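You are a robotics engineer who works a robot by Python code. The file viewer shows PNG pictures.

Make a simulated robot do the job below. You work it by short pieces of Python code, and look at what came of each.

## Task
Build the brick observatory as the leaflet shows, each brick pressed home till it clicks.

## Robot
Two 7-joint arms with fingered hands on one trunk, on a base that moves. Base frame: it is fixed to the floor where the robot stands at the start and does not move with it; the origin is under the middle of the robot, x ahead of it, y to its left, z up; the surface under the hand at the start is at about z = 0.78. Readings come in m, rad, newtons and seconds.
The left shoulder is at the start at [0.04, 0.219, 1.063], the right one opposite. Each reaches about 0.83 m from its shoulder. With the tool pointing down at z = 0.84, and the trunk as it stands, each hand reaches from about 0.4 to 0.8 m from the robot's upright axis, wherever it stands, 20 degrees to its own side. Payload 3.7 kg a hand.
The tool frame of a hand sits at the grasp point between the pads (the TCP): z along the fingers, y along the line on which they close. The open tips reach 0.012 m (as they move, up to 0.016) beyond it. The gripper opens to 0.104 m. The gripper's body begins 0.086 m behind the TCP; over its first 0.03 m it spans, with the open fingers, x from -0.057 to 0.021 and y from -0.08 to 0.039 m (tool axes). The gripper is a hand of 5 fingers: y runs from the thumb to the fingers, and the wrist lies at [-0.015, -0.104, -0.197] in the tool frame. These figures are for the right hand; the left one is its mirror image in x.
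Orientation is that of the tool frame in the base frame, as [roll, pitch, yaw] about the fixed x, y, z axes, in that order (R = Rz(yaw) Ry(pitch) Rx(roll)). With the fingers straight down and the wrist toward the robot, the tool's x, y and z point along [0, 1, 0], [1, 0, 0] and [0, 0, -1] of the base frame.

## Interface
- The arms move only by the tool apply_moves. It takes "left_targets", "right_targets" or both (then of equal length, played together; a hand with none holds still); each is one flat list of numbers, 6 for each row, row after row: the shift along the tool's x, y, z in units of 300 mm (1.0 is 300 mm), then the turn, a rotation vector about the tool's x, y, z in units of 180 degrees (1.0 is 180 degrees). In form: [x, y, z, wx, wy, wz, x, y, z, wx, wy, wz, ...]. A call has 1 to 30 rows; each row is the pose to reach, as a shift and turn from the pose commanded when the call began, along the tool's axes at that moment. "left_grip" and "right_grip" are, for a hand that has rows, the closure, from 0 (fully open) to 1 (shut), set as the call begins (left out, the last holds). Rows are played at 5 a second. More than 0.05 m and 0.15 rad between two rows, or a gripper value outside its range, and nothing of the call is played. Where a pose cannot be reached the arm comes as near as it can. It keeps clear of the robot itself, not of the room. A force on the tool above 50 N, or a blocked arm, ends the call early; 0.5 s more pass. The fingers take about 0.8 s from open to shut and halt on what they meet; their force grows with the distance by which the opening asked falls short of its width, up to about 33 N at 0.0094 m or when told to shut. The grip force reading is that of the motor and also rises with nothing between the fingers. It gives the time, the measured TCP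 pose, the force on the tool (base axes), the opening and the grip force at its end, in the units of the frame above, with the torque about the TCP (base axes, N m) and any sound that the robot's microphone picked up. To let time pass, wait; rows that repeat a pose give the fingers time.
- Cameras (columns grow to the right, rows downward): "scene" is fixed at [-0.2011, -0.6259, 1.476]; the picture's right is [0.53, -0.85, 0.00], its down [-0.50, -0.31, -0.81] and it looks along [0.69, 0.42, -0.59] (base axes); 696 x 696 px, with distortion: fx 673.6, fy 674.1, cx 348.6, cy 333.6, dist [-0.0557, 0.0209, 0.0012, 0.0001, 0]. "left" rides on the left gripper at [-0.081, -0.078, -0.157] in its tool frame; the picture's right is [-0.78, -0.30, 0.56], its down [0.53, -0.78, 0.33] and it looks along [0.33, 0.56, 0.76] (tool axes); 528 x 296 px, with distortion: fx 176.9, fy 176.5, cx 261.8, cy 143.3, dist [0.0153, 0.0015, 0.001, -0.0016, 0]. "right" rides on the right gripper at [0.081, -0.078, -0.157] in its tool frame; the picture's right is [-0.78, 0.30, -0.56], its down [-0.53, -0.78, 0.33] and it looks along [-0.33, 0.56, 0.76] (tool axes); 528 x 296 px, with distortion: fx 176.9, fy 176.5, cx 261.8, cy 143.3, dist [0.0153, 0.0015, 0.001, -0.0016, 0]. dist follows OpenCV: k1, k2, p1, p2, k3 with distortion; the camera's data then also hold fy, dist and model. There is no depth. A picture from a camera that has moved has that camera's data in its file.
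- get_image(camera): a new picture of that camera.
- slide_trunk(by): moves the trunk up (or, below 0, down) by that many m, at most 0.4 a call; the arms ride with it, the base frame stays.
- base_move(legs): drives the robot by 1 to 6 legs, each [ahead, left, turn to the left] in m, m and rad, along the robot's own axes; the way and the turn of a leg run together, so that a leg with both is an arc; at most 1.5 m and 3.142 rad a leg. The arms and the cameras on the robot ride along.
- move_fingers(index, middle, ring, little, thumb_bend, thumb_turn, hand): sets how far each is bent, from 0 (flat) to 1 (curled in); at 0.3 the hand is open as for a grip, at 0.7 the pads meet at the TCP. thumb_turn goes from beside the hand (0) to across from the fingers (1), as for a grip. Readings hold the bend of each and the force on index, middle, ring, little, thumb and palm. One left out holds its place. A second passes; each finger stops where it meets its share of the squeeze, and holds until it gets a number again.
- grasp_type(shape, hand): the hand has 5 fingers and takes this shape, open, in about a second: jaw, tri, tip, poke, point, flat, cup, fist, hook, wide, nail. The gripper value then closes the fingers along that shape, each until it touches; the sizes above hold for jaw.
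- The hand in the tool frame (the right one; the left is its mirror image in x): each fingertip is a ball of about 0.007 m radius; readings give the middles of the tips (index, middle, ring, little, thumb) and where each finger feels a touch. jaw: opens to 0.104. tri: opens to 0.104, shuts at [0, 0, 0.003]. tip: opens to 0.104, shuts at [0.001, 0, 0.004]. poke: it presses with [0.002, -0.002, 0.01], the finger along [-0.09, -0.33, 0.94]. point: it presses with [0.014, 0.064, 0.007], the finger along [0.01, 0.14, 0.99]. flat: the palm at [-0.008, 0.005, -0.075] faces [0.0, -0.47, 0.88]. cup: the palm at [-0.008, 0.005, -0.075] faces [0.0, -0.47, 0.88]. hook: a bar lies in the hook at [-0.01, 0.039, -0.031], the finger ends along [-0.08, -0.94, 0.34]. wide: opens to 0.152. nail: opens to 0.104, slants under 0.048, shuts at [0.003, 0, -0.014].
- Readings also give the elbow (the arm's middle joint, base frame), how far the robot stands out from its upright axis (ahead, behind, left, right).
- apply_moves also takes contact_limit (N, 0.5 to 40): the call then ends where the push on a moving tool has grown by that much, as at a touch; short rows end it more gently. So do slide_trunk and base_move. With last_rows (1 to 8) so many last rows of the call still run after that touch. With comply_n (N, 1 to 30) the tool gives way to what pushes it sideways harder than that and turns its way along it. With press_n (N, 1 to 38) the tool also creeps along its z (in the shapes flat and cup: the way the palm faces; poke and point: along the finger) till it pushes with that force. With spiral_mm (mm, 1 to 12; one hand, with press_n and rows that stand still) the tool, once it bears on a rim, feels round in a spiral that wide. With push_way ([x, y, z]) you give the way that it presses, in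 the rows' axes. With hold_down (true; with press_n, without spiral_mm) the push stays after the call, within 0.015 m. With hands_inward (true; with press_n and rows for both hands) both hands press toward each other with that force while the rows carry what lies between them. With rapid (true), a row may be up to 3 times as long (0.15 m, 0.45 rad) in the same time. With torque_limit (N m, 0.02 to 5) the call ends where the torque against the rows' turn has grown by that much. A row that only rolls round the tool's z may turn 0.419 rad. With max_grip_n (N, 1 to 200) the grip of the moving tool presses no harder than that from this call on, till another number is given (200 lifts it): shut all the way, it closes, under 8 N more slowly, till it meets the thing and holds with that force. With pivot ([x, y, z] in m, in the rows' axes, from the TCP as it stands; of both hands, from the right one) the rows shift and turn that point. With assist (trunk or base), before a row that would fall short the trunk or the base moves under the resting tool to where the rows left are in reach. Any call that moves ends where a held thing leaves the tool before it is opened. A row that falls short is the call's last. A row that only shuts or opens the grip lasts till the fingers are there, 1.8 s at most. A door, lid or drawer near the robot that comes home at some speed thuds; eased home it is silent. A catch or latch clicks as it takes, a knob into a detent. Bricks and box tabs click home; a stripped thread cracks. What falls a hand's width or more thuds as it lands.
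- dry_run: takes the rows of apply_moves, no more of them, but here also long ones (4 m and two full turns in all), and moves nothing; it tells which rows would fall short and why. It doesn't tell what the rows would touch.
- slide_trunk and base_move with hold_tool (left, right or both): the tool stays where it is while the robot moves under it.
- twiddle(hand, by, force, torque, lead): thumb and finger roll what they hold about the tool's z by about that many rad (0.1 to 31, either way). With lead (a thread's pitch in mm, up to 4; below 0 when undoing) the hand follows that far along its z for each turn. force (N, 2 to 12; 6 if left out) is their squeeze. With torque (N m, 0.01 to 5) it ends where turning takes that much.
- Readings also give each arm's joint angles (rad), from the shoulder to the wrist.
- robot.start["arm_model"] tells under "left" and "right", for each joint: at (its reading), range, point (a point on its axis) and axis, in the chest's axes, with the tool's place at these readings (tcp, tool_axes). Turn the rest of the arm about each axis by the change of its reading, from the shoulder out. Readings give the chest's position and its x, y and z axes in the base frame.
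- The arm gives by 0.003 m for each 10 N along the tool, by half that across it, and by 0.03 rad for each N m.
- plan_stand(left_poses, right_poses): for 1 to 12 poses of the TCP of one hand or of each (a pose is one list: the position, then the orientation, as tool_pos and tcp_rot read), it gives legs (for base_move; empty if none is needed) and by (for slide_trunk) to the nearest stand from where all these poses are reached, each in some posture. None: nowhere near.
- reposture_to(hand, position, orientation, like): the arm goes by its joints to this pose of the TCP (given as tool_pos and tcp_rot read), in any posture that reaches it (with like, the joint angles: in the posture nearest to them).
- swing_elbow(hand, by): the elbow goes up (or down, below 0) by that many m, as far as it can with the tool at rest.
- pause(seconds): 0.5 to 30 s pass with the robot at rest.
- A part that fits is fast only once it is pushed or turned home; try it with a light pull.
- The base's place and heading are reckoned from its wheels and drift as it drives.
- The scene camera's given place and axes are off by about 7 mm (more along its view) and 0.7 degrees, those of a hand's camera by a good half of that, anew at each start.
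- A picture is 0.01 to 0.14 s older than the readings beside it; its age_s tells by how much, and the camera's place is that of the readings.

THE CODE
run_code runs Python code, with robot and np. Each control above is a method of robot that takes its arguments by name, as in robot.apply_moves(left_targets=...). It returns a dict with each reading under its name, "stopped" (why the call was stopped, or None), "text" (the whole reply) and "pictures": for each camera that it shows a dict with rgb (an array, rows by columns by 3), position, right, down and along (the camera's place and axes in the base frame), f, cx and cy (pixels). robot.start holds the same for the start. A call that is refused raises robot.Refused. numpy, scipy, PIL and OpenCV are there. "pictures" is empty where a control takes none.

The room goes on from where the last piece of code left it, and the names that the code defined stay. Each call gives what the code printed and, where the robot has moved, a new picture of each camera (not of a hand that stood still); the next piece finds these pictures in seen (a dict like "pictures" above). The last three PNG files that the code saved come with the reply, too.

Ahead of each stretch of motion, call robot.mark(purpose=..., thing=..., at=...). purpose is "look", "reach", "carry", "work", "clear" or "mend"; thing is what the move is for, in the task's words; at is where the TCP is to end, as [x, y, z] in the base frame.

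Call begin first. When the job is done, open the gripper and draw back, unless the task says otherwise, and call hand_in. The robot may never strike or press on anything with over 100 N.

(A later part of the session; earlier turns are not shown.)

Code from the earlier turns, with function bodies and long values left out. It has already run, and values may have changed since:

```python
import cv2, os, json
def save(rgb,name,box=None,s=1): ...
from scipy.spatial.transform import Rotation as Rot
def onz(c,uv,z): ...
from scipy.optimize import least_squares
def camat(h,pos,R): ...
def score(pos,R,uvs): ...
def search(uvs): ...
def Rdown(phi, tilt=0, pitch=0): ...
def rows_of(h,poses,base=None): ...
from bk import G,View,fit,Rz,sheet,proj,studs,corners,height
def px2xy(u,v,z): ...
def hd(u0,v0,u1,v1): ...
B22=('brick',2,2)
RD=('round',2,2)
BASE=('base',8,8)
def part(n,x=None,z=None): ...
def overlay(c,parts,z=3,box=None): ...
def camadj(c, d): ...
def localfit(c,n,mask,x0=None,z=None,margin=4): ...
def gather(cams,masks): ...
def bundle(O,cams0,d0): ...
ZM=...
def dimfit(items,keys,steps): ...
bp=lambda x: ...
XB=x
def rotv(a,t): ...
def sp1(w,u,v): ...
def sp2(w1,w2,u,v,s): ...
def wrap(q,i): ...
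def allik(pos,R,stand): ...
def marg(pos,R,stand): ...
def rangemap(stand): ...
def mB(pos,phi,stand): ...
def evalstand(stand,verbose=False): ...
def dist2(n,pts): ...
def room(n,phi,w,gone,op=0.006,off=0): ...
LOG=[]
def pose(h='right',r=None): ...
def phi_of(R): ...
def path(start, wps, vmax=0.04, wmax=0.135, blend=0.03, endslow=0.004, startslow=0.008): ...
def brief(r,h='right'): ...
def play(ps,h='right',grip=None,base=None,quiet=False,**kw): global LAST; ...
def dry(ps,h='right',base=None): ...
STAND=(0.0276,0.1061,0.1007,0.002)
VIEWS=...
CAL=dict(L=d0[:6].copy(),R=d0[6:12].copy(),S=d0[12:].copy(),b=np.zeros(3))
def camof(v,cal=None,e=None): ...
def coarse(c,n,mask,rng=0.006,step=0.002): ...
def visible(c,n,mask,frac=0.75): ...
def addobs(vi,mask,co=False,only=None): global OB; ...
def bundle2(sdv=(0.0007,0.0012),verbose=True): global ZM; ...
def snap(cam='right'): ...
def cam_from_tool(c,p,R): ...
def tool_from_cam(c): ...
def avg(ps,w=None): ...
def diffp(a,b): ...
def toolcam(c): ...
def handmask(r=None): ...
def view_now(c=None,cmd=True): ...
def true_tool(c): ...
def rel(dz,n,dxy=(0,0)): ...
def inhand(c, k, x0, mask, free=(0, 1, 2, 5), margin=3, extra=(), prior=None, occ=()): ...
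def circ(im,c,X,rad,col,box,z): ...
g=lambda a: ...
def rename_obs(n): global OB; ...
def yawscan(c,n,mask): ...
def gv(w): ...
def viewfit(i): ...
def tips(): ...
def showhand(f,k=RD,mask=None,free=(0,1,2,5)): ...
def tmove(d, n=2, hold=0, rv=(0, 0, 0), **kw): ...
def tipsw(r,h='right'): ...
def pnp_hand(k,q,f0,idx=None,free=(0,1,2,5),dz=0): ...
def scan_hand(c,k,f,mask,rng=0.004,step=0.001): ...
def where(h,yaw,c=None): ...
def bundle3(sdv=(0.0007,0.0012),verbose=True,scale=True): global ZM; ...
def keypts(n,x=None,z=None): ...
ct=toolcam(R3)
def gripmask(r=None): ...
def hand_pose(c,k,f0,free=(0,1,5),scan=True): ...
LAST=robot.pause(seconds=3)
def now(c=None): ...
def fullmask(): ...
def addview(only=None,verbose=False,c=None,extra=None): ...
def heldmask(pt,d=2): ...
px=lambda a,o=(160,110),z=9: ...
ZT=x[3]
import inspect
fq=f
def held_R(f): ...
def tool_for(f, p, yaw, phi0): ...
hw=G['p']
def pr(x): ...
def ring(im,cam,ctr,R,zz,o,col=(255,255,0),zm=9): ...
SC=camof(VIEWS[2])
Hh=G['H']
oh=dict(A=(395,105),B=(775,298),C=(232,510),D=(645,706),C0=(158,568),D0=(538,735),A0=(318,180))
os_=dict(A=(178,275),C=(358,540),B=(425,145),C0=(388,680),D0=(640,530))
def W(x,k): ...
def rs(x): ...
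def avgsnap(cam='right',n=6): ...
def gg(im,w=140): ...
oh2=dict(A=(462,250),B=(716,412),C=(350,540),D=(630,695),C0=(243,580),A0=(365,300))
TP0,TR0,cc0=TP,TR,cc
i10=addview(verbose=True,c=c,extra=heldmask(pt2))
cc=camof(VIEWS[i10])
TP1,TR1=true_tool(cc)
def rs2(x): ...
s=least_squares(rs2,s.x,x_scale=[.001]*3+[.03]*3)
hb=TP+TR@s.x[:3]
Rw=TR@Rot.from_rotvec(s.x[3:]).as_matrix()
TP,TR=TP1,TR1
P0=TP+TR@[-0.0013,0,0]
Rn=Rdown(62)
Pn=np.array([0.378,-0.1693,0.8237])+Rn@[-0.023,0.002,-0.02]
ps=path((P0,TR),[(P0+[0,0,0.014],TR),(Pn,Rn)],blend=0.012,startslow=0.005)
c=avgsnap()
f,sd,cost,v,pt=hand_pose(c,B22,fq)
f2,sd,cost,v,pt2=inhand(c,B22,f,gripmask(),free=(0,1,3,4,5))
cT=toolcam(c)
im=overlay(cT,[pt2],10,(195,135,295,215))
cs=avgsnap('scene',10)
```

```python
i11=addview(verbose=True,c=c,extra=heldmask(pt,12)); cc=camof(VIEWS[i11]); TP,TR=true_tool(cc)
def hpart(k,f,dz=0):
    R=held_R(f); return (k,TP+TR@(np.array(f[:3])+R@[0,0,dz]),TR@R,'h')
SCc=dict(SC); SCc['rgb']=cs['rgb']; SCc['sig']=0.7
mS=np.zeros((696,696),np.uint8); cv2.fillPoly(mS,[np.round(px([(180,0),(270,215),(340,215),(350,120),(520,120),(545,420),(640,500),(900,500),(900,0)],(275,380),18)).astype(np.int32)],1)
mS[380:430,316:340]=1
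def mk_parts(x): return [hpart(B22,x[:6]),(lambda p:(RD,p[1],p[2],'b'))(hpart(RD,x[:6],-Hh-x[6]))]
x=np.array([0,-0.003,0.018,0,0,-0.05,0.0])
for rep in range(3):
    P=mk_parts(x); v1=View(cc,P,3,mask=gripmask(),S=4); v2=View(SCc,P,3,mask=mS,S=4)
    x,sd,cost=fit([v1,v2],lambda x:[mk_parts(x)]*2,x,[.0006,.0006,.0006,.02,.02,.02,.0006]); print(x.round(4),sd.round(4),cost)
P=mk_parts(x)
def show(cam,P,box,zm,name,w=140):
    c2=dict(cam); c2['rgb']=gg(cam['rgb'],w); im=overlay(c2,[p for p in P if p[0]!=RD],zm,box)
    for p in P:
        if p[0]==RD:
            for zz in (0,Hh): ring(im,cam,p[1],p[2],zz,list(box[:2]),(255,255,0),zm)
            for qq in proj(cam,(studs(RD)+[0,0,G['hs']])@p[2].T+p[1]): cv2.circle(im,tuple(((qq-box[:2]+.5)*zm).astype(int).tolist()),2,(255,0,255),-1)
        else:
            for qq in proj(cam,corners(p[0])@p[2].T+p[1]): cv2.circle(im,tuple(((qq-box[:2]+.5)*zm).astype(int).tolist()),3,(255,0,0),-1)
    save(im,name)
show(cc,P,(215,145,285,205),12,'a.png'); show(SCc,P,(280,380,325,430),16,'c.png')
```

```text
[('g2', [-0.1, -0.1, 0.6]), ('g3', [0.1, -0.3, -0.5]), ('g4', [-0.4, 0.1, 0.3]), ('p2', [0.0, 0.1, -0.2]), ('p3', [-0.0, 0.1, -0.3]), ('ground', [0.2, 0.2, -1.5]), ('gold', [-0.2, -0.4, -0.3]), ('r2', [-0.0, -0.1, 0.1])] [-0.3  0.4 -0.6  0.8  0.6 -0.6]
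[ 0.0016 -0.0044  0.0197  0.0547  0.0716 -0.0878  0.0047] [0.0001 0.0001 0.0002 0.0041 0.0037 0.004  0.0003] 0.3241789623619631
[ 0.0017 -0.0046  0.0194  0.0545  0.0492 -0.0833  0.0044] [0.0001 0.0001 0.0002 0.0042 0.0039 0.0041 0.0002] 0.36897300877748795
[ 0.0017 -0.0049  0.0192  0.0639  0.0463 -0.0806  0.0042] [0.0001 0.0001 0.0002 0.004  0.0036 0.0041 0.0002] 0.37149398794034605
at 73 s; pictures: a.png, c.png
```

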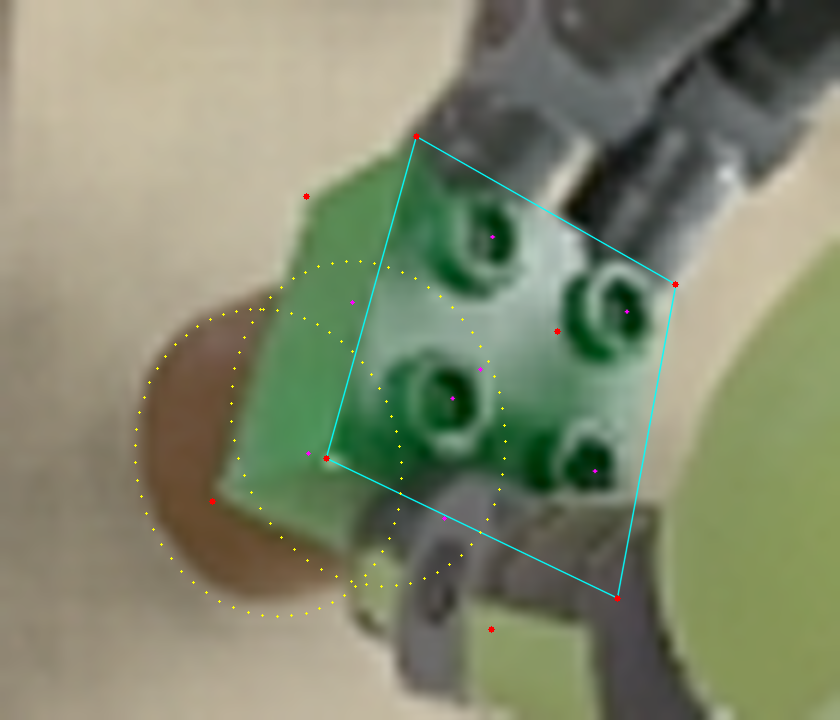

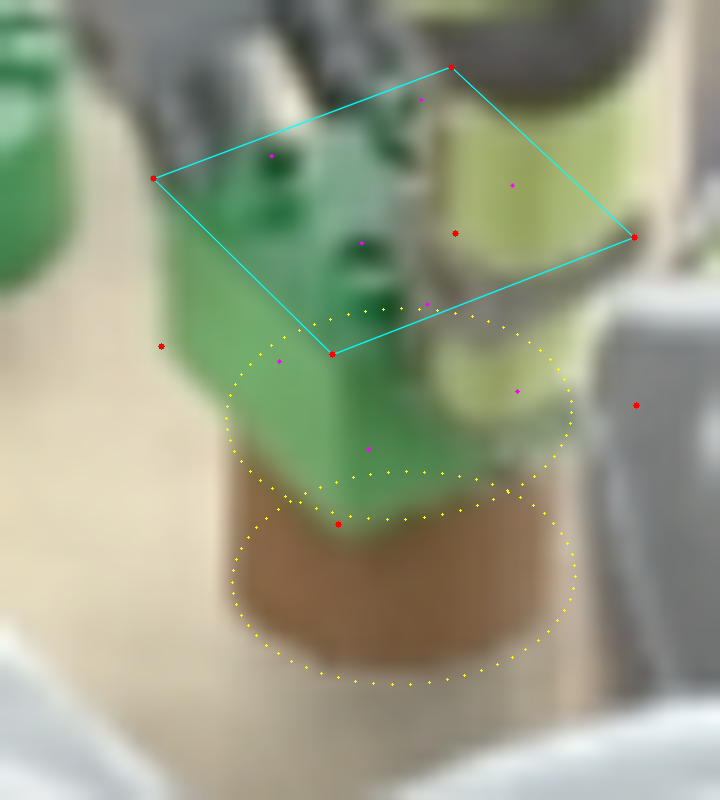

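```python
fst=x.copy()
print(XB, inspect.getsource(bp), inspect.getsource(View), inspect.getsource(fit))
```

```text
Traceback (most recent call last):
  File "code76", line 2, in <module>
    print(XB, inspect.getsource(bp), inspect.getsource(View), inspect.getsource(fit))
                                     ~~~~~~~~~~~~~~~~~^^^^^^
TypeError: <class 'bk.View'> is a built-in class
at 73 s; pictures: none, as the robot has not moved
```

```python
import bk
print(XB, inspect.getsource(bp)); src=open('bk.py').read(); print(src[:5200])
vb=View(SCc,[bp(XB)],4,S=3)
xb_,sd,cost=fit([vb],lambda x:[[bp(x)]],XB,[.0007,.0007,.01][:len(XB)]+[0.0005]*(len(XB)-3)); print(xb_,sd,cost)
save(vb.show([bp(xb_)],4),'a.png')
```

```text
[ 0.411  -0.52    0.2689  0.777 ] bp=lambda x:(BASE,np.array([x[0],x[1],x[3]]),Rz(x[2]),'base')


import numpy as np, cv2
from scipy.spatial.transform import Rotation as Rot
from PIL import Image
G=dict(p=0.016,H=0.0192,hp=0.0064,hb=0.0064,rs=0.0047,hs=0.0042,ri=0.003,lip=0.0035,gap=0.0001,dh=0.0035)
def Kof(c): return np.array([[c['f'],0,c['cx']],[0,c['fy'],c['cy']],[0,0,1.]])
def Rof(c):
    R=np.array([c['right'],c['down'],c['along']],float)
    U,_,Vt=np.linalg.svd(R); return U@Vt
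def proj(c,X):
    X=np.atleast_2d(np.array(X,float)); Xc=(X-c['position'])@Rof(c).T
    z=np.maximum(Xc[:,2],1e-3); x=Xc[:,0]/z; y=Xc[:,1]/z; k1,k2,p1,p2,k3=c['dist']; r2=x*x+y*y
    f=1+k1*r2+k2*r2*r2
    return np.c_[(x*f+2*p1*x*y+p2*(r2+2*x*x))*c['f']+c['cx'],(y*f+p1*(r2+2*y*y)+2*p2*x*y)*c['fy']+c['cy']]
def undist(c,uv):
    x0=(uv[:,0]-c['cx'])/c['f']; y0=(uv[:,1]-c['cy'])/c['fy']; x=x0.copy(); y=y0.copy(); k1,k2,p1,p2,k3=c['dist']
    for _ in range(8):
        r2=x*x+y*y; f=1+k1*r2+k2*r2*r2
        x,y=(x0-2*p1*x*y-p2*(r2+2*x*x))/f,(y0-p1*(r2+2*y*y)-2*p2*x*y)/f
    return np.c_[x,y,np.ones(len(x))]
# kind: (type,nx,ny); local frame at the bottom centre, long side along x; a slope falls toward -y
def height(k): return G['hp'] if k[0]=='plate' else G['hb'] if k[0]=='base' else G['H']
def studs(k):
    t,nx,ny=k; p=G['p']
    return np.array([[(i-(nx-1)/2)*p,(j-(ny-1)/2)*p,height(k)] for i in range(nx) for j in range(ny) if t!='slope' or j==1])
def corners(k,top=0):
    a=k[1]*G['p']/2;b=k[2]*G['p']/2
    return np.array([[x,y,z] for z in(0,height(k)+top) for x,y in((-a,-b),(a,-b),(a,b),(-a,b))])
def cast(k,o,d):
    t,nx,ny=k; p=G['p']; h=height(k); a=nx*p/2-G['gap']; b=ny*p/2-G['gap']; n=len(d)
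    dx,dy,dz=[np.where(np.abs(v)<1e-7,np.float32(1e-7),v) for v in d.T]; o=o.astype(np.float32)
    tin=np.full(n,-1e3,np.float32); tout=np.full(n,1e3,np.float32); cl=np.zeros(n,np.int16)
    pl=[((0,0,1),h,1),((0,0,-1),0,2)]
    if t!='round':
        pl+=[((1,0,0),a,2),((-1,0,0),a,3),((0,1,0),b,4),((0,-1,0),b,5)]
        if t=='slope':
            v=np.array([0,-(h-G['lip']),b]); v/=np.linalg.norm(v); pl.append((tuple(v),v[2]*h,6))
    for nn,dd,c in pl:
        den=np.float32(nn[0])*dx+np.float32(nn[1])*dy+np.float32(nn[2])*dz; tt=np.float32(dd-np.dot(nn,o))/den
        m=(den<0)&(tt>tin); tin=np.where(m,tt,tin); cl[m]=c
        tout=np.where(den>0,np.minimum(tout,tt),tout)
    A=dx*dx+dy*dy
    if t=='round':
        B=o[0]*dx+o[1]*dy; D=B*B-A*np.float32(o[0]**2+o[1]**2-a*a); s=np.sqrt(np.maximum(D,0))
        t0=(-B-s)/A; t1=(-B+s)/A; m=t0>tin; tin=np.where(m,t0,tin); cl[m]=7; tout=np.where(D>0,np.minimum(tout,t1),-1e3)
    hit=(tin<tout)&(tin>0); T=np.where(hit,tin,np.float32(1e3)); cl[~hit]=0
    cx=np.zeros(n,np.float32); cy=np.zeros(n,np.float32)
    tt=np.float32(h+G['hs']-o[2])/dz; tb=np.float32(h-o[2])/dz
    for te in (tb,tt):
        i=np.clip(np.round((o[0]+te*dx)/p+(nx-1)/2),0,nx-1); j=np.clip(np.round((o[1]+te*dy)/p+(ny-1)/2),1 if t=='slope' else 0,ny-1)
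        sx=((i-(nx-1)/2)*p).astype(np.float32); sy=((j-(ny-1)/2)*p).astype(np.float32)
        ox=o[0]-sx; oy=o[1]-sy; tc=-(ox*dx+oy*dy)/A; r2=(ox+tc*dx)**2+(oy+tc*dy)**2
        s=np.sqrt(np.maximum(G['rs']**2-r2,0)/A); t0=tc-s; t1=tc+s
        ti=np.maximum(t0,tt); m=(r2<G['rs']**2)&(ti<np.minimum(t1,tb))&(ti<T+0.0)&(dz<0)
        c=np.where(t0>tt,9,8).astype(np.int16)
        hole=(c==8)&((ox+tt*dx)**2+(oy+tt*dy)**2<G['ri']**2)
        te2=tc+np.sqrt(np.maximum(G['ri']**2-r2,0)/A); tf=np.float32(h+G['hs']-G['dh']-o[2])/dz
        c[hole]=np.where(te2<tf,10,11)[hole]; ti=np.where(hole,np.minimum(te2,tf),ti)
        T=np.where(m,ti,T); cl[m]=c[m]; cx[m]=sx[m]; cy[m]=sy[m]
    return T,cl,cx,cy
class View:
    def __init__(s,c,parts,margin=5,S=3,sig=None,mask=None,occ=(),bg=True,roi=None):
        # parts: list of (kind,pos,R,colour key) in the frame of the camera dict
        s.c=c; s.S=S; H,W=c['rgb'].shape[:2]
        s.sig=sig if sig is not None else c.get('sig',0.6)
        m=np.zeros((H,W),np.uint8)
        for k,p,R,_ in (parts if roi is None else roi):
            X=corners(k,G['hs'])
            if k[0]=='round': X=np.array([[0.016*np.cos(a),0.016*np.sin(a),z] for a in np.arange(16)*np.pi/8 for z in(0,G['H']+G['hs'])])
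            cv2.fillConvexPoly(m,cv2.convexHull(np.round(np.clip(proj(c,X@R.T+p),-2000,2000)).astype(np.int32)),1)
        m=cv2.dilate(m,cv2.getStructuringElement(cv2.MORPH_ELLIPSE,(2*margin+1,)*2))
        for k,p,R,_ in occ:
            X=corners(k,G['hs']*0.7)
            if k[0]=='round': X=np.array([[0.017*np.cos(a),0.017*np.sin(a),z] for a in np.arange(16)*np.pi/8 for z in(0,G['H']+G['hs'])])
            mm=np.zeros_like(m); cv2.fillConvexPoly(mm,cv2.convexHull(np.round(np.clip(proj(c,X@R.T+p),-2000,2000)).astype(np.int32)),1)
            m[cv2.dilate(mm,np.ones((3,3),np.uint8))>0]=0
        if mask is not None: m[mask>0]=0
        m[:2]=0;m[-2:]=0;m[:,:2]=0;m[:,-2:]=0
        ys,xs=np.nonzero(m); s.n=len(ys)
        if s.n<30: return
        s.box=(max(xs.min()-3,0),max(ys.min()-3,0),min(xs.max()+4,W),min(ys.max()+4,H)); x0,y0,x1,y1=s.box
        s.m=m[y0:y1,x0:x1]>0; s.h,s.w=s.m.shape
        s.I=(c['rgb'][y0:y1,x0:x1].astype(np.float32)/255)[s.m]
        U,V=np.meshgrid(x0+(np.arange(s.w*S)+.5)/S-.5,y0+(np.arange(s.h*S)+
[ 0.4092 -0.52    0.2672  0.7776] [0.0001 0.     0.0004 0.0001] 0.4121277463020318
at 73 s; pictures: a.png
```

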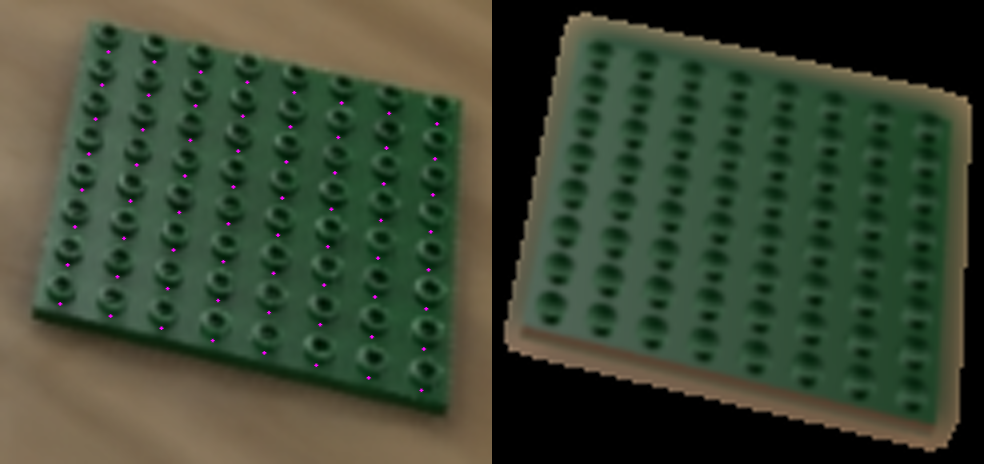

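```python
q=px([(106,33),(438,104),(62,286),(426,368)],vb.box[:2],4)
Pq=onz(SCc,q,ZT+G['hb']+G['hs']); print(Pq,Pq.mean(0))
x0=np.r_[Pq.mean(0)[:2],0.268,ZT]
vb=View(SCc,[bp(x0)],4,S=3)
xb_,sd,cost=fit([vb],lambda x:[[bp(np.r_[x,ZT])]],x0[:3],[.0007,.0007,.01]); print(xb_,sd,cost)
xb4,sd,cost=fit([vb],lambda x:[[bp(x)]],np.r_[xb_,ZT],[.0007,.0007,.01,0.0007]); print(xb4,sd,cost)
XB=np.r_[xb_,ZT]
save(vb.show([bp(XB)],5),'a.png')
def sp(i,j,lev=0,X=None):
    # world point of stud coords (i,j) at lev (m) above the baseplate's top
    X=XB if X is None else X
    return np.array([X[0],X[1],X[3]+G['hb']+lev])+Rz(X[2])@np.array([-(i-3.5)*G['p'],-(j-3.5)*G['p'],0])
print(sp(6.5,0.5))
```

```text
[[ 0.4528 -0.4488  0.791 ]
 [ 0.4829 -0.5566  0.791 ]
 [ 0.3457 -0.4797  0.791 ]
 [ 0.3768 -0.5867  0.791 ]] [ 0.4146 -0.5179  0.791 ]
[ 0.4146 -0.5184  0.2714] [0.     0.     0.0003] 0.18723690598429757
[ 0.4099 -0.5193  0.2717  0.786 ] [0.0001 0.     0.0002 0.0001] 0.1599082345871354
[ 0.3563 -0.4854  0.7869]
at 73 s; pictures: a.png
```

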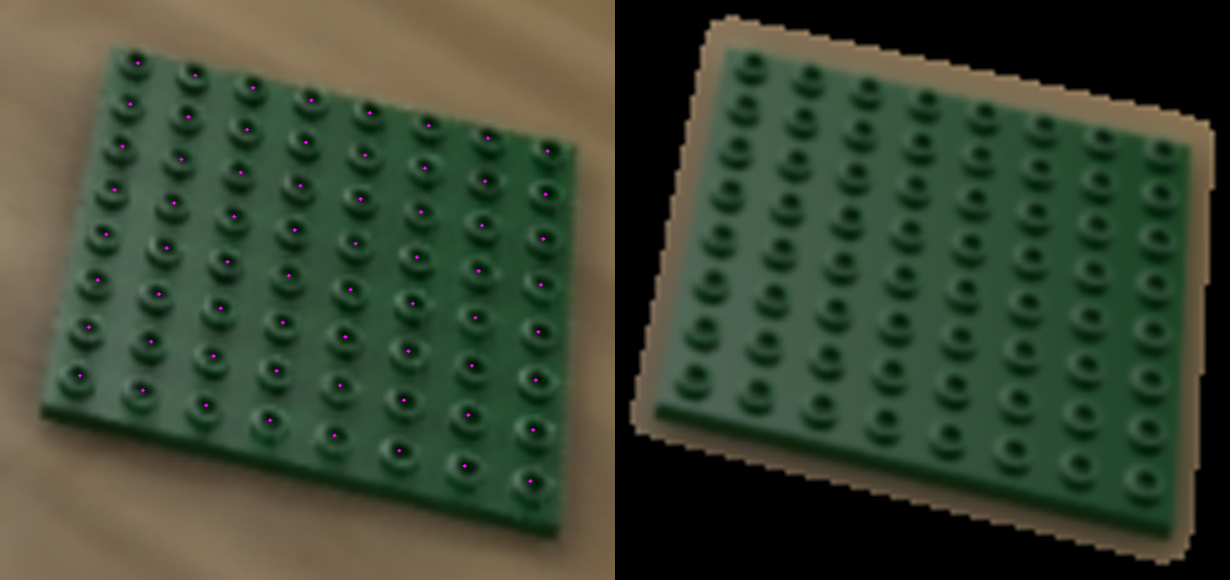

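```python
def camat(P,R):
    d=dict(ct); d['position']=P+R@ct['position']
    for k in('right','down','along'): d[k]=R@ct[k]
    return d
def preview(P,R,parts,mask=None,box=(130,60,400,260),zm=2):
    d=camat(P,R); im=np.full((296,528,3),200,np.uint8); im[(fullmask() if mask is None else mask)>0]=70; d['rgb']=im
    return overlay(d,parts,zm,box)
T0=sp(6.5,0.5); mk=fullmask()|heldmask((B22,fst[:3],held_R(fst)),1)|heldmask((B22,fst[:3]+[0,0,0.021],held_R(fst)),0)
ims=[]
for phi,h in[(15.5,0.05),(15.5,0.01),(-74.5,0.05),(-74.5,0.01)]:
    P=T0+[0,0,0.041+h]; ims.append(preview(P,Rdown(phi),[bp(XB)],mk)); print(phi,mB(P,phi,STAND))
sheet(ims,'a.png',1100)
```

```text
Traceback (most recent call last):
  File "code80", line 11, in <module>
    P=T0+[0,0,0.041+h]; ims.append(preview(P,Rdown(phi),[bp(XB)],mk)); print(phi,mB(P,phi,STAND))
                                                                                 ~~^^^^^^^^^^^^^
  File "code11", line 5, in mB
    Q=allik(pos,Rdown(phi),stand); Q=Q[Q[:,5]<0]
  File "code10", line 21, in allik
    t1,t2,ok=sp2(AX[0],AX[1],u,v,s); R12=rotv(AX[0],t1)*rotv(AX[1],t2); Rw=(R12*R3*R4).inv()*Rot.from_matrix(Rc_@T0.T)
                                                                                             ~~~~~~~~~~~~~~~^^^^^^^^^^
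ValueError: Expected `matrix` to have shape (3, 3) or (N, 3, 3), got (3,)
at 73 s; pictures: none, as the robot has not moved
```

```python
T0=np.array(robot.start['arm_model']['right']['tool_axes']).T; U_,_,Vt_=np.linalg.svd(T0); T0=U_@Vt_
tree0=sp(6.5,0.5)
ims=[]
for phi,h in[(15.5,0.05),(15.5,0.01),(-74.5,0.05),(-74.5,0.01)]:
    P=tree0+[0,0,0.041+h]; ims.append(preview(P,Rdown(phi),[bp(XB)],mk)); print(phi,mB(P,phi,STAND))
sheet(ims,'a.png',1100)
```

```text
15.5 0.5240026836895932
15.5 0.5319682670160706
-74.5 0.5063665797988564
-74.5 0.5103282597477459
at 73 s; pictures: a.png
```

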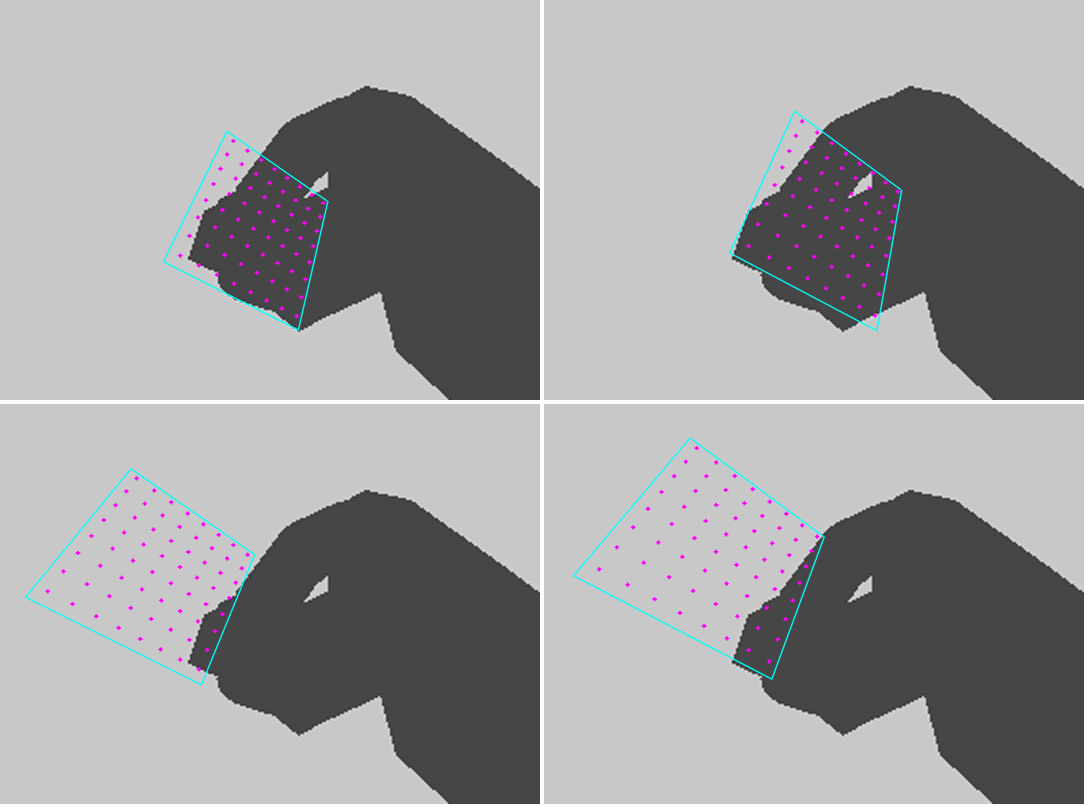

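```python
fb=fst[:6].copy(); fb[3:5]*=0.5; fb[:3]=fst[:3]+held_R(fb)@[0,0,-0.0215]
Pt,Rt=tool_for(fb,tree0+[-0.002,0,0],XB[2],-75); print(Pt,phi_of(Rt))
hov=Pt+[0,0,0.020]
ps=path((TP,TR),[(TP*0.5+hov*0.5+[0.01,0,0.012],Rdown(-5)),(hov,Rt)],blend=0.12,startslow=0.006)
print(len(ps)); d=dry(ps,base=(TP,TR))
```

```text
[ 0.3539 -0.4898  0.8278] -79.04490460520546
22
at 73 s; pictures: scene
```

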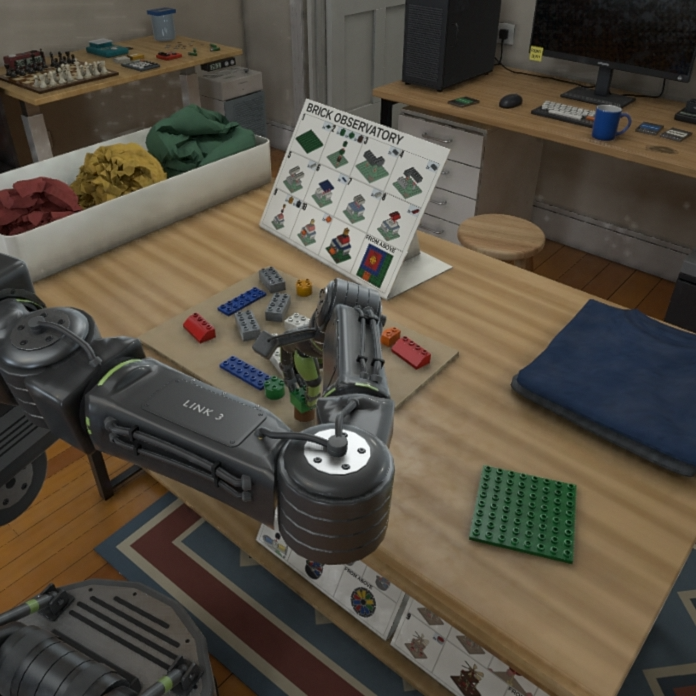

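```python
robot.mark(purpose='carry',thing='brown round brick with the green square brick, to the tree corner of the baseplate',at=Pt.tolist())
r=play(ps+[ps[-1]],base=(TP,TR))
c=avgsnap(); cs=avgsnap('scene',10); save(gg(c['rgb']),'b.png',(120,60,300,230),5); save(gg(cs['rgb']),'c.png',(440,420,600,580),6)
```

```text
t=78.9 stop=None pos=[ 0.3524 -0.4888  0.8498] phi=-79.17 tilt=[-1.98 -1.55] F=[1.0, 0.2, 0.0] T=[-0.02, -0.06, -0.01] w=0.0171 gf=6.3 ff=[4.3, 3.0, 0.0, 0.0, 7.4, 0.0] q=[1.714, 1.922, -1.744, 2.018, 0.829, -1.59, 1.574] el=[0.0327, -0.4185, 1.0497]
    right_touch : [[0.0083, 0.0124, 0.0043], [-0.0092, 0.0149, 0.0057], None, None, [-0.0003, -0.0175, 0.003]]
    right joints allow a turn about the tool's z of : [0.873, -4.014]
at 79 s; pictures: scene, right, b.png, c.png
```

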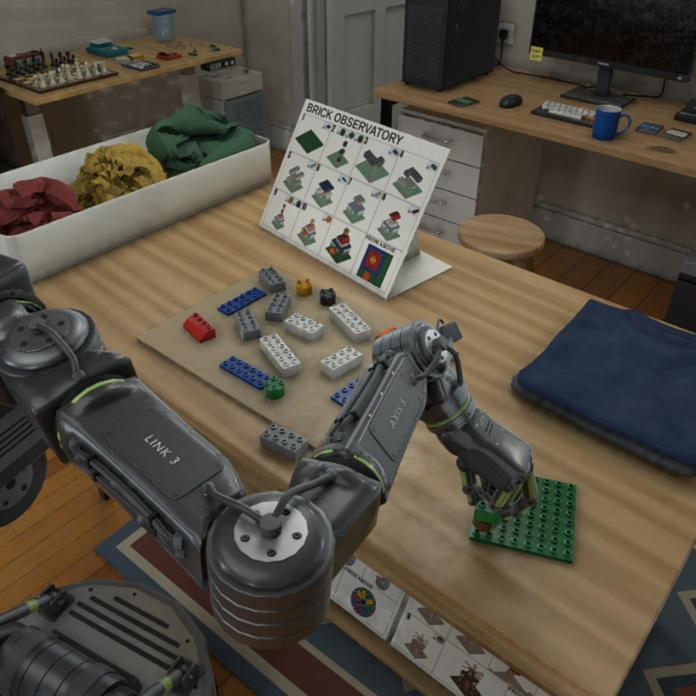

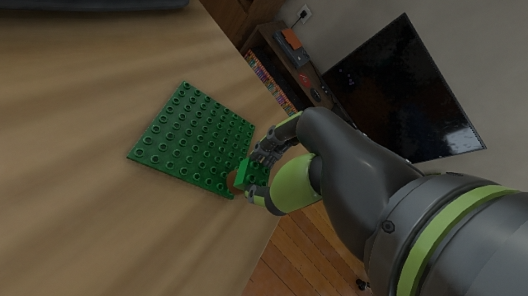

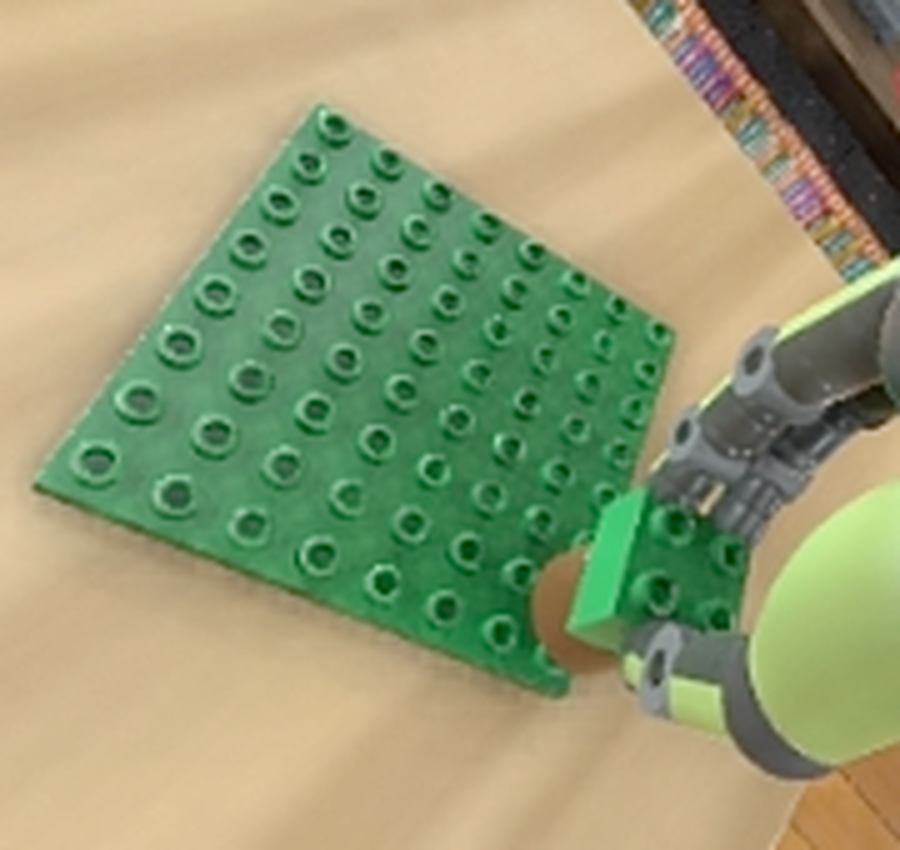

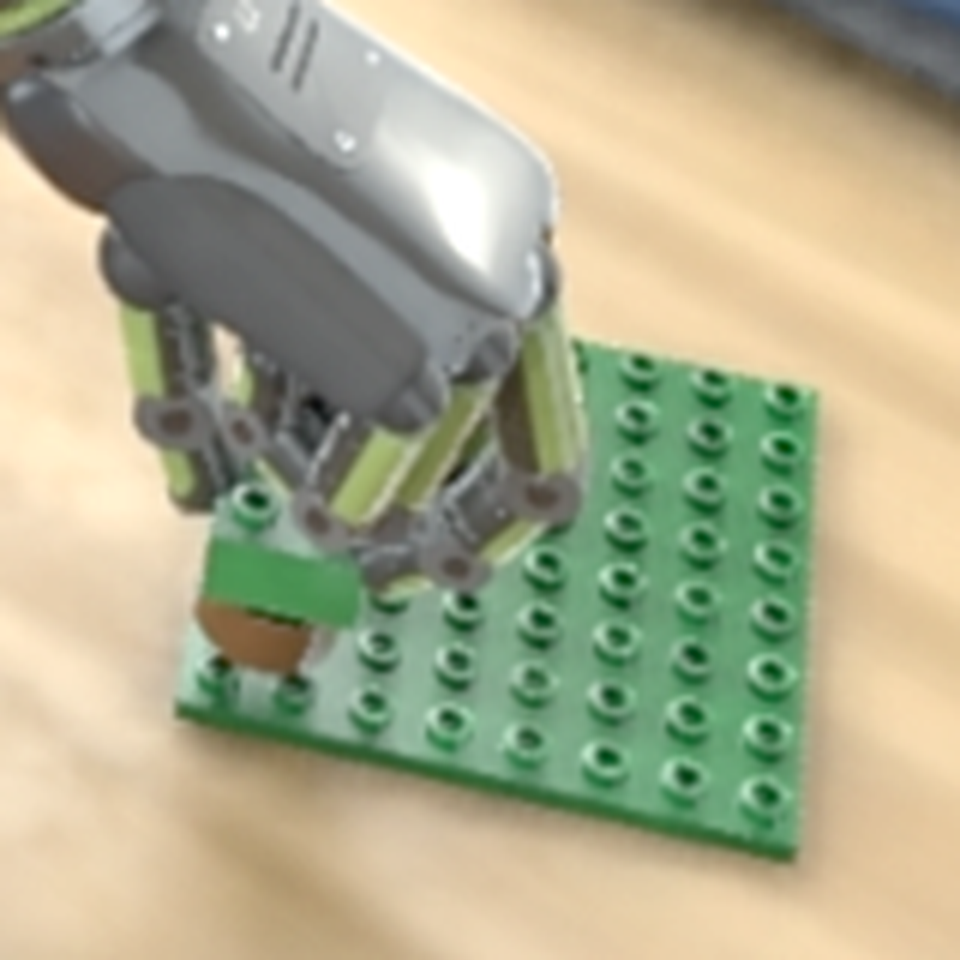

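```python
Pn,Rn=now(c); cc=camadj(cam_from_tool(c,Pn,Rn),CAL['R']); cc['sig']=0.5
q=px([(335,124),(660,331),(96,461),(502,630)],(120,60),5)
Pq=onz(cc,q,ZT+G['hb']+G['hs']); print(Pq)
mkh=fullmask()|heldmask((B22,fst[:3],held_R(fst)),1)|heldmask((B22,fst[:3]+[0,0,0.021],held_R(fst)),0)
x0=XB.copy(); x0[:2]+=(Pq[:3,:2]-np.array([sp(0,7),sp(7,7),sp(0,0)])[:,:2]).mean(0); print(x0)
vb=View(cc,[bp(x0)],4,S=3,mask=mkh)
x4,sd,cost=fit([vb],lambda x:[[bp(x)]],x0,[.0006,.0006,.008,0.0006]); print(x4,sd,cost)
bp6=lambda x:(BASE,np.array([x[0],x[1],x[3]]),Rot.from_rotvec([x[4],x[5],0]).as_matrix()@Rz(x[2]),'base')
vb=View(cc,[bp(x4)],4,S=3,mask=mkh)
x6,sd,cost=fit([vb],lambda x:[[bp6(x)]],np.r_[x4,0,0],[.0006,.0006,.008,0.0006,.008,.008]); print(x6,sd,cost)
save(vb.show([bp6(x6)],4),'a.png')
hb0=G['hb']
for hbv in (0.005,0.0063,0.008,0.0095):
    G['hb']=hbv; xx=x6.copy(); xx[3]-=hbv-hb0; vb.keys=None; print(hbv,vb.solve(vb.basis([bp6(xx)]))[-1])
G['hb']=hb0
```

```text
[[ 0.4861 -0.5564  0.791 ]
 [ 0.3791 -0.5864  0.791 ]
 [ 0.456  -0.4491  0.791 ]
 [ 0.365  -0.4752  0.791 ]]
[ 0.4177 -0.5178  0.2714  0.7806]
[ 0.4172 -0.5173  0.2724  0.7811] [0.     0.     0.0003 0.    ] 0.1548320821750642
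[ 0.4173 -0.5175  0.2716  0.7808 -0.0059 -0.0013] [0.     0.     0.0003 0.     0.0006 0.0006] 0.1534143774011148
0.005 0.15331339136677916
0.0063 0.1530976825212787
0.008 0.15449877780277105
0.0095 0.1552306888877797
at 79 s; pictures: a.png
```

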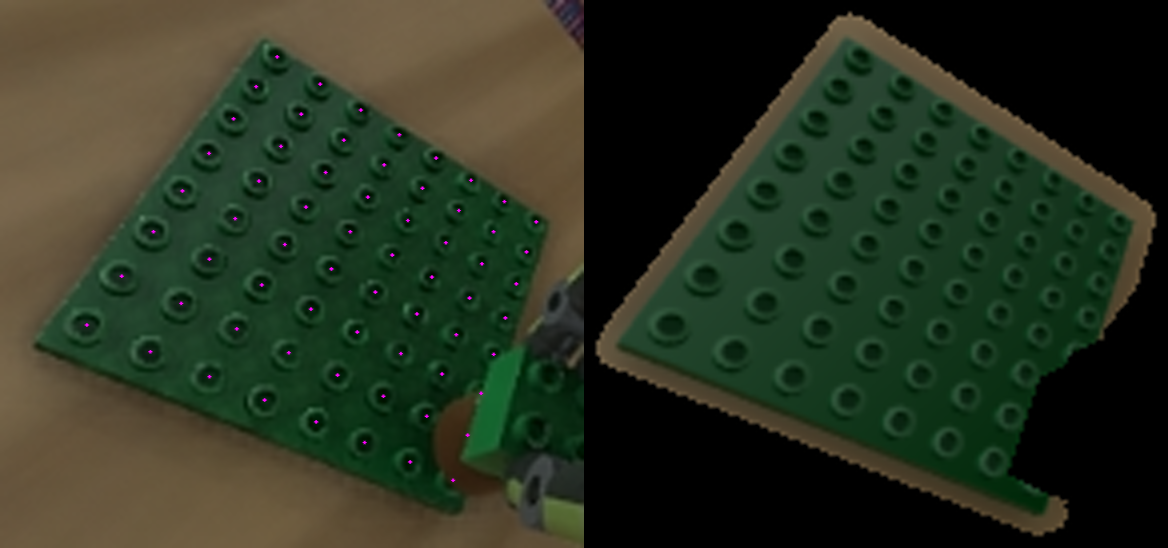

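```python
XB=np.array([0.4173,-0.5174,0.2722,0.7809])
def cam_shift_for(cam,part_true,part_seen):
    # camera that sees part_true where cam saw part_seen
    R=part_true[2]@part_seen[2].T; d=dict(cam); d['position']=part_true[1]+R@(cam['position']-part_seen[1])
    for k in('right','down','along'): d[k]=R@cam[k]
    return d
# scene camera, local at the baseplate (from the earlier free picture)
SB=cam_shift_for(SC,bp(XB),bp(np.r_[xb4[:3],xb4[3]])); SB['sig']=0.7; SB.pop('rgb',None)
cc=cam_shift_for(cc,bp(XB),bp(x4)); TP,TR=true_tool(cc); print(TP,phi_of(TR))
S1=dict(SB); S1['rgb']=cs['rgb']
save(gg(c['rgb'],110),'b.png',(220,148,275,203),16); save(gg(cs['rgb']),'c.png',(465,492,510,542),18)
```

```text
[ 0.3522 -0.4903  0.8497] -79.19398981419917
at 79 s; pictures: b.png, c.png
```

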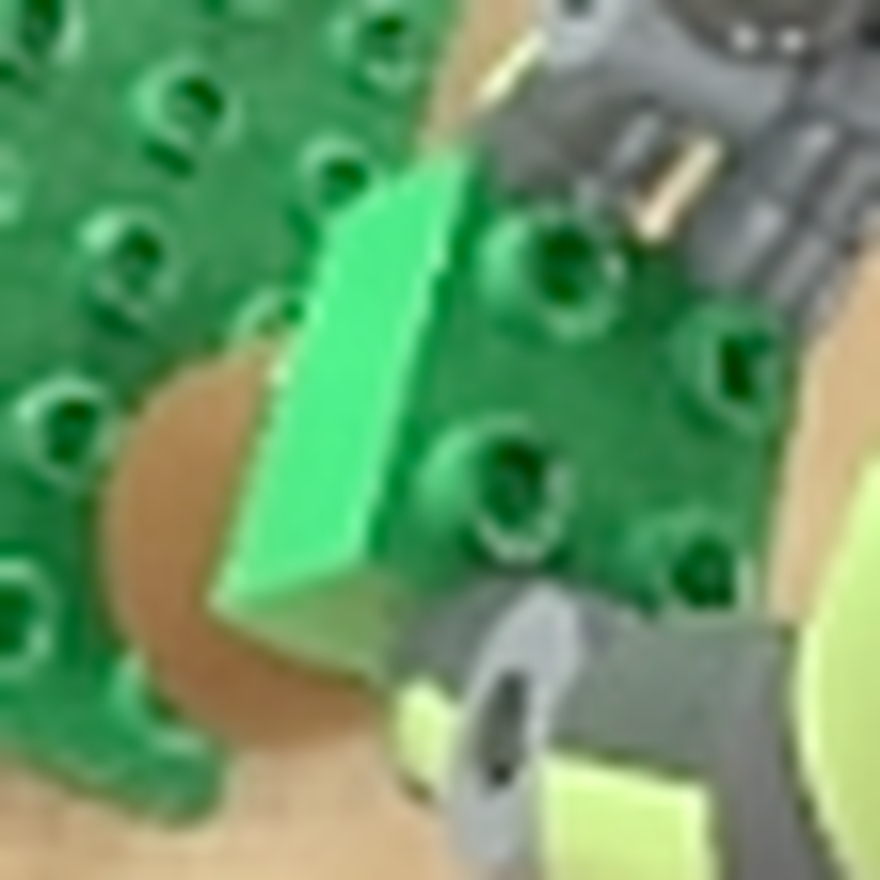

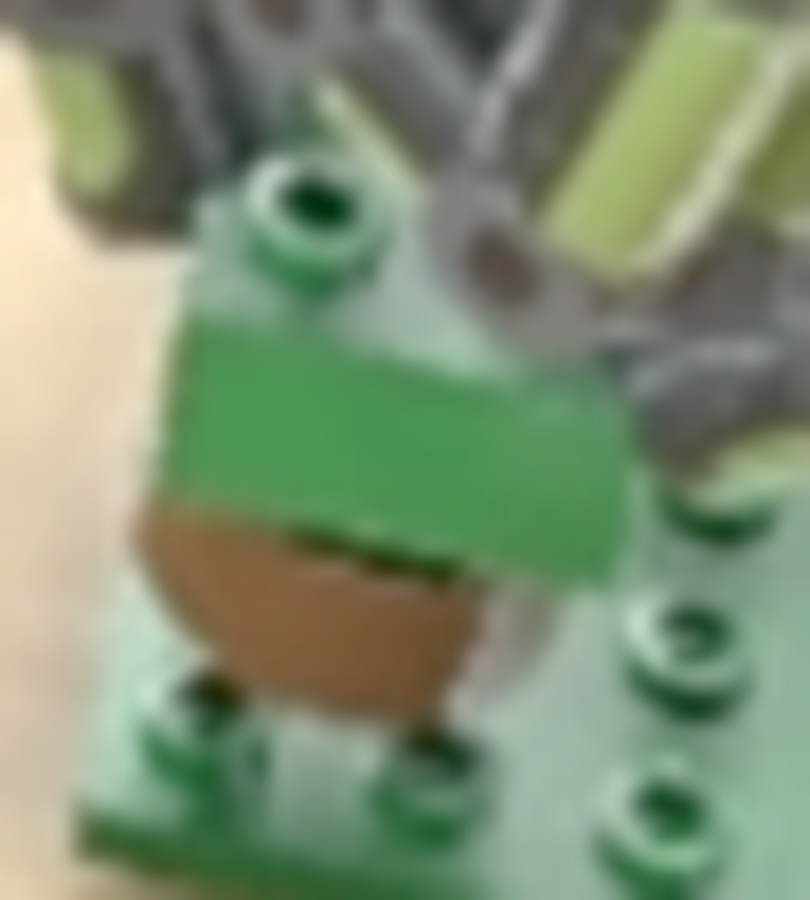

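```python
hs=G['hs']; hw2=hw-0.0001
LL=dict(A=[hw2,hw2,-Hh],B=[-hw2,hw2,-Hh],C=[hw2,-hw2,-Hh],D=[-hw2,-hw2,-Hh],A0=[hw2,hw2,0],B0=[-hw2,hw2,0],C0=[hw2,-hw2,0],D0=[-hw2,-hw2,0],a=[hw/2,hw/2,-Hh-hs],b=[-hw/2,hw/2,-Hh-hs],c=[hw/2,-hw/2,-Hh-hs],d=[-hw/2,-hw/2,-Hh-hs])
def WW(x,pts): return (np.array(pts)@Rot.from_rotvec(x[3:6]).as_matrix().T+x[:3])@TR.T+TP
oh=dict(A=(472,152),A0=(333,218),C=(368,556),C0=(210,603),a=(565,268),b=(733,368),c=(513,483),d=(705,567)); os_=dict(D=(187,315),B=(635,398),D0=(157,495),B0=(612,592),d=(317,203))
fr=lambda x:np.r_[(proj(cc,WW(x,[LL[k] for k in oh]))-px(list(oh.values()),(220,148),16)).ravel(),(proj(S1,WW(x,[LL[k] for k in os_]))-px(list(os_.values()),(465,492),18)).ravel()]
s=least_squares(fr,[0,-0.003,0.019,0,0,0],x_scale=[.001]*3+[.03]*3); fg=s.x; print(fg.round(4),s.fun.round(1))
rh=px([(240,350),(150,410),(103,530),(125,640),(200,725),(290,748),(370,718)],(220,148),16); rsn=px([(137,550),(200,650),(290,708),(400,728),(490,705),(548,640)],(465,492),18); rt=px([(375,572),(320,556),(430,584)],(465,492),18)
tt=np.linspace(0,2*np.pi,1440)
def rd(cam,x,q,zz,r): return np.linalg.norm(proj(cam,WW(np.r_[x[:5],0],np.c_[r*np.cos(tt),r*np.sin(tt),zz+0*tt]))[None]-q[:,None],axis=2).min(1)
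def fr2(x):
    top=x[:3]+Rot.from_rotvec([x[3],x[4],0]).as_matrix()@[0,0,-Hh]
    return np.r_[rd(cc,x,rh,0,x[5]),rd(S1,x,rsn,0,x[5]),rd(S1,x,rt,-Hh,x[5]),(top[:2]-fg[:2])/0.002]
s=least_squares(fr2,[0.001,-0.003,0.039,0,0,0.0155],x_scale=[.001]*3+[.03]*2+[.001],diff_step=None); print(s.x.round(4),s.fun.round(1)); fbr=s.x
```

```text
[ 0.0016 -0.0038  0.0202  0.0341  0.0426 -0.0982] [-0.1 -1.1 -0.3 -0.6 -1.1  0.6 -0.4  0.8  0.3 -0.1  1.1 -0.4  0.2  0.1  0.2  0.6 -0.6 -0.4  1.3  0.8 -0.8 -0.1  0.3  0.3  0.  -0.1]
[ 0.0048 -0.0063  0.0409  0.1123  0.157   0.0152] [ 0.3  0.4  0.1  0.3  0.   0.2  0.1  0.   0.   0.   0.1  0.2  0.3  0.2  0.   0.1  0.1 -0.2]
at 79 s; pictures: none, as the robot has not moved
```

```python
fb=np.array([0.0047,-0.0061,0.0409,0.105,0.15,-0.098])
tree0=sp(6.5,0.5)
Pt,Rt=tool_for(fb,tree0,XB[2],-75); print(Pt,phi_of(Rt))
ps=path((TP,TR),[(Pt+[0,0,0.013],Rt),(Pt+[0,0,0.0065],Rt)],blend=0.008,startslow=0.006)
print(len(ps))
r=play(ps+[ps[-1]],base=(TP,TR))
def look(mask,parts=None,x0=None,n=6,quiet=False):
    # hand and scene pictures; the hand camera is placed by what it sees of the baseplate (and what stands on it)
    global c,cs,cc,S1,TP,TR
    c=avgsnap('right',n); cs=avgsnap('scene',n); S1=dict(SB); S1['rgb']=cs['rgb']
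    Pn,Rn=now(c); c1=camadj(cam_from_tool(c,Pn,Rn),CAL['R']); c1['sig']=0.5
    x=XB.copy(); mkp=(lambda x:[bp(x)]) if parts is None else parts
    for rep in range(2):
        v=View(c1,mkp(x),3,S=3,mask=mask); x,sd,cost=fit([v],lambda x:[mkp(x)],x,[.0006,.0006,.008,0.0006],prior=(XB,[.002,.002,.006,.0015]))
    cc=cam_shift_for(c1,bp(XB),bp(x)); TP,TR=true_tool(cc)
    if not quiet: print('plate seen at',((x-XB)*[1000,1000,57.3,1000]).round(2),'sd',(sd*[1000,1000,57.3,1000]).round(2),'n',v.n,'cost',round(cost,3),'tool',TP,round(phi_of(TR),2))
    return x,v
_=look(mkh)
save(gg(c['rgb'],110),'b.png',(220,148,275,203),16); save(gg(cs['rgb']),'c.png',(465,497,510,547),18)
```

```text
[ 0.3608 -0.486   0.8288] -79.56665241995032
4
t=80.0 stop=None pos=[ 0.3608 -0.4854  0.8356] phi=-79.48 tilt=[-5.52 -8.63] F=[0.0, 0.8, -0.9] T=[0.01, 0.01, 0.01] w=0.0171 gf=6.3 ff=[4.3, 3.2, 0.0, 0.1, 7.5, 0.0] q=[1.655, 1.798, -1.785, 1.984, 0.777, -1.682, 1.637] el=[0.0692, -0.4243, 1.0584]
    right_touch : [[0.0101, 0.013, 0.0051], [-0.01, 0.0158, 0.0064], None, None, [0.0002, -0.0186, 0.0028]]
    right joints allow a turn about the tool's z of : [0.698, -4.189]
plate seen at [-0.96 -0.17 -0.09  0.18] sd [0.02 0.04 0.02 0.04] n 9722 cost 0.182 tool [ 0.361  -0.4855  0.8354] -79.45
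at 80 s; pictures: scene, right, b.png, c.png
```

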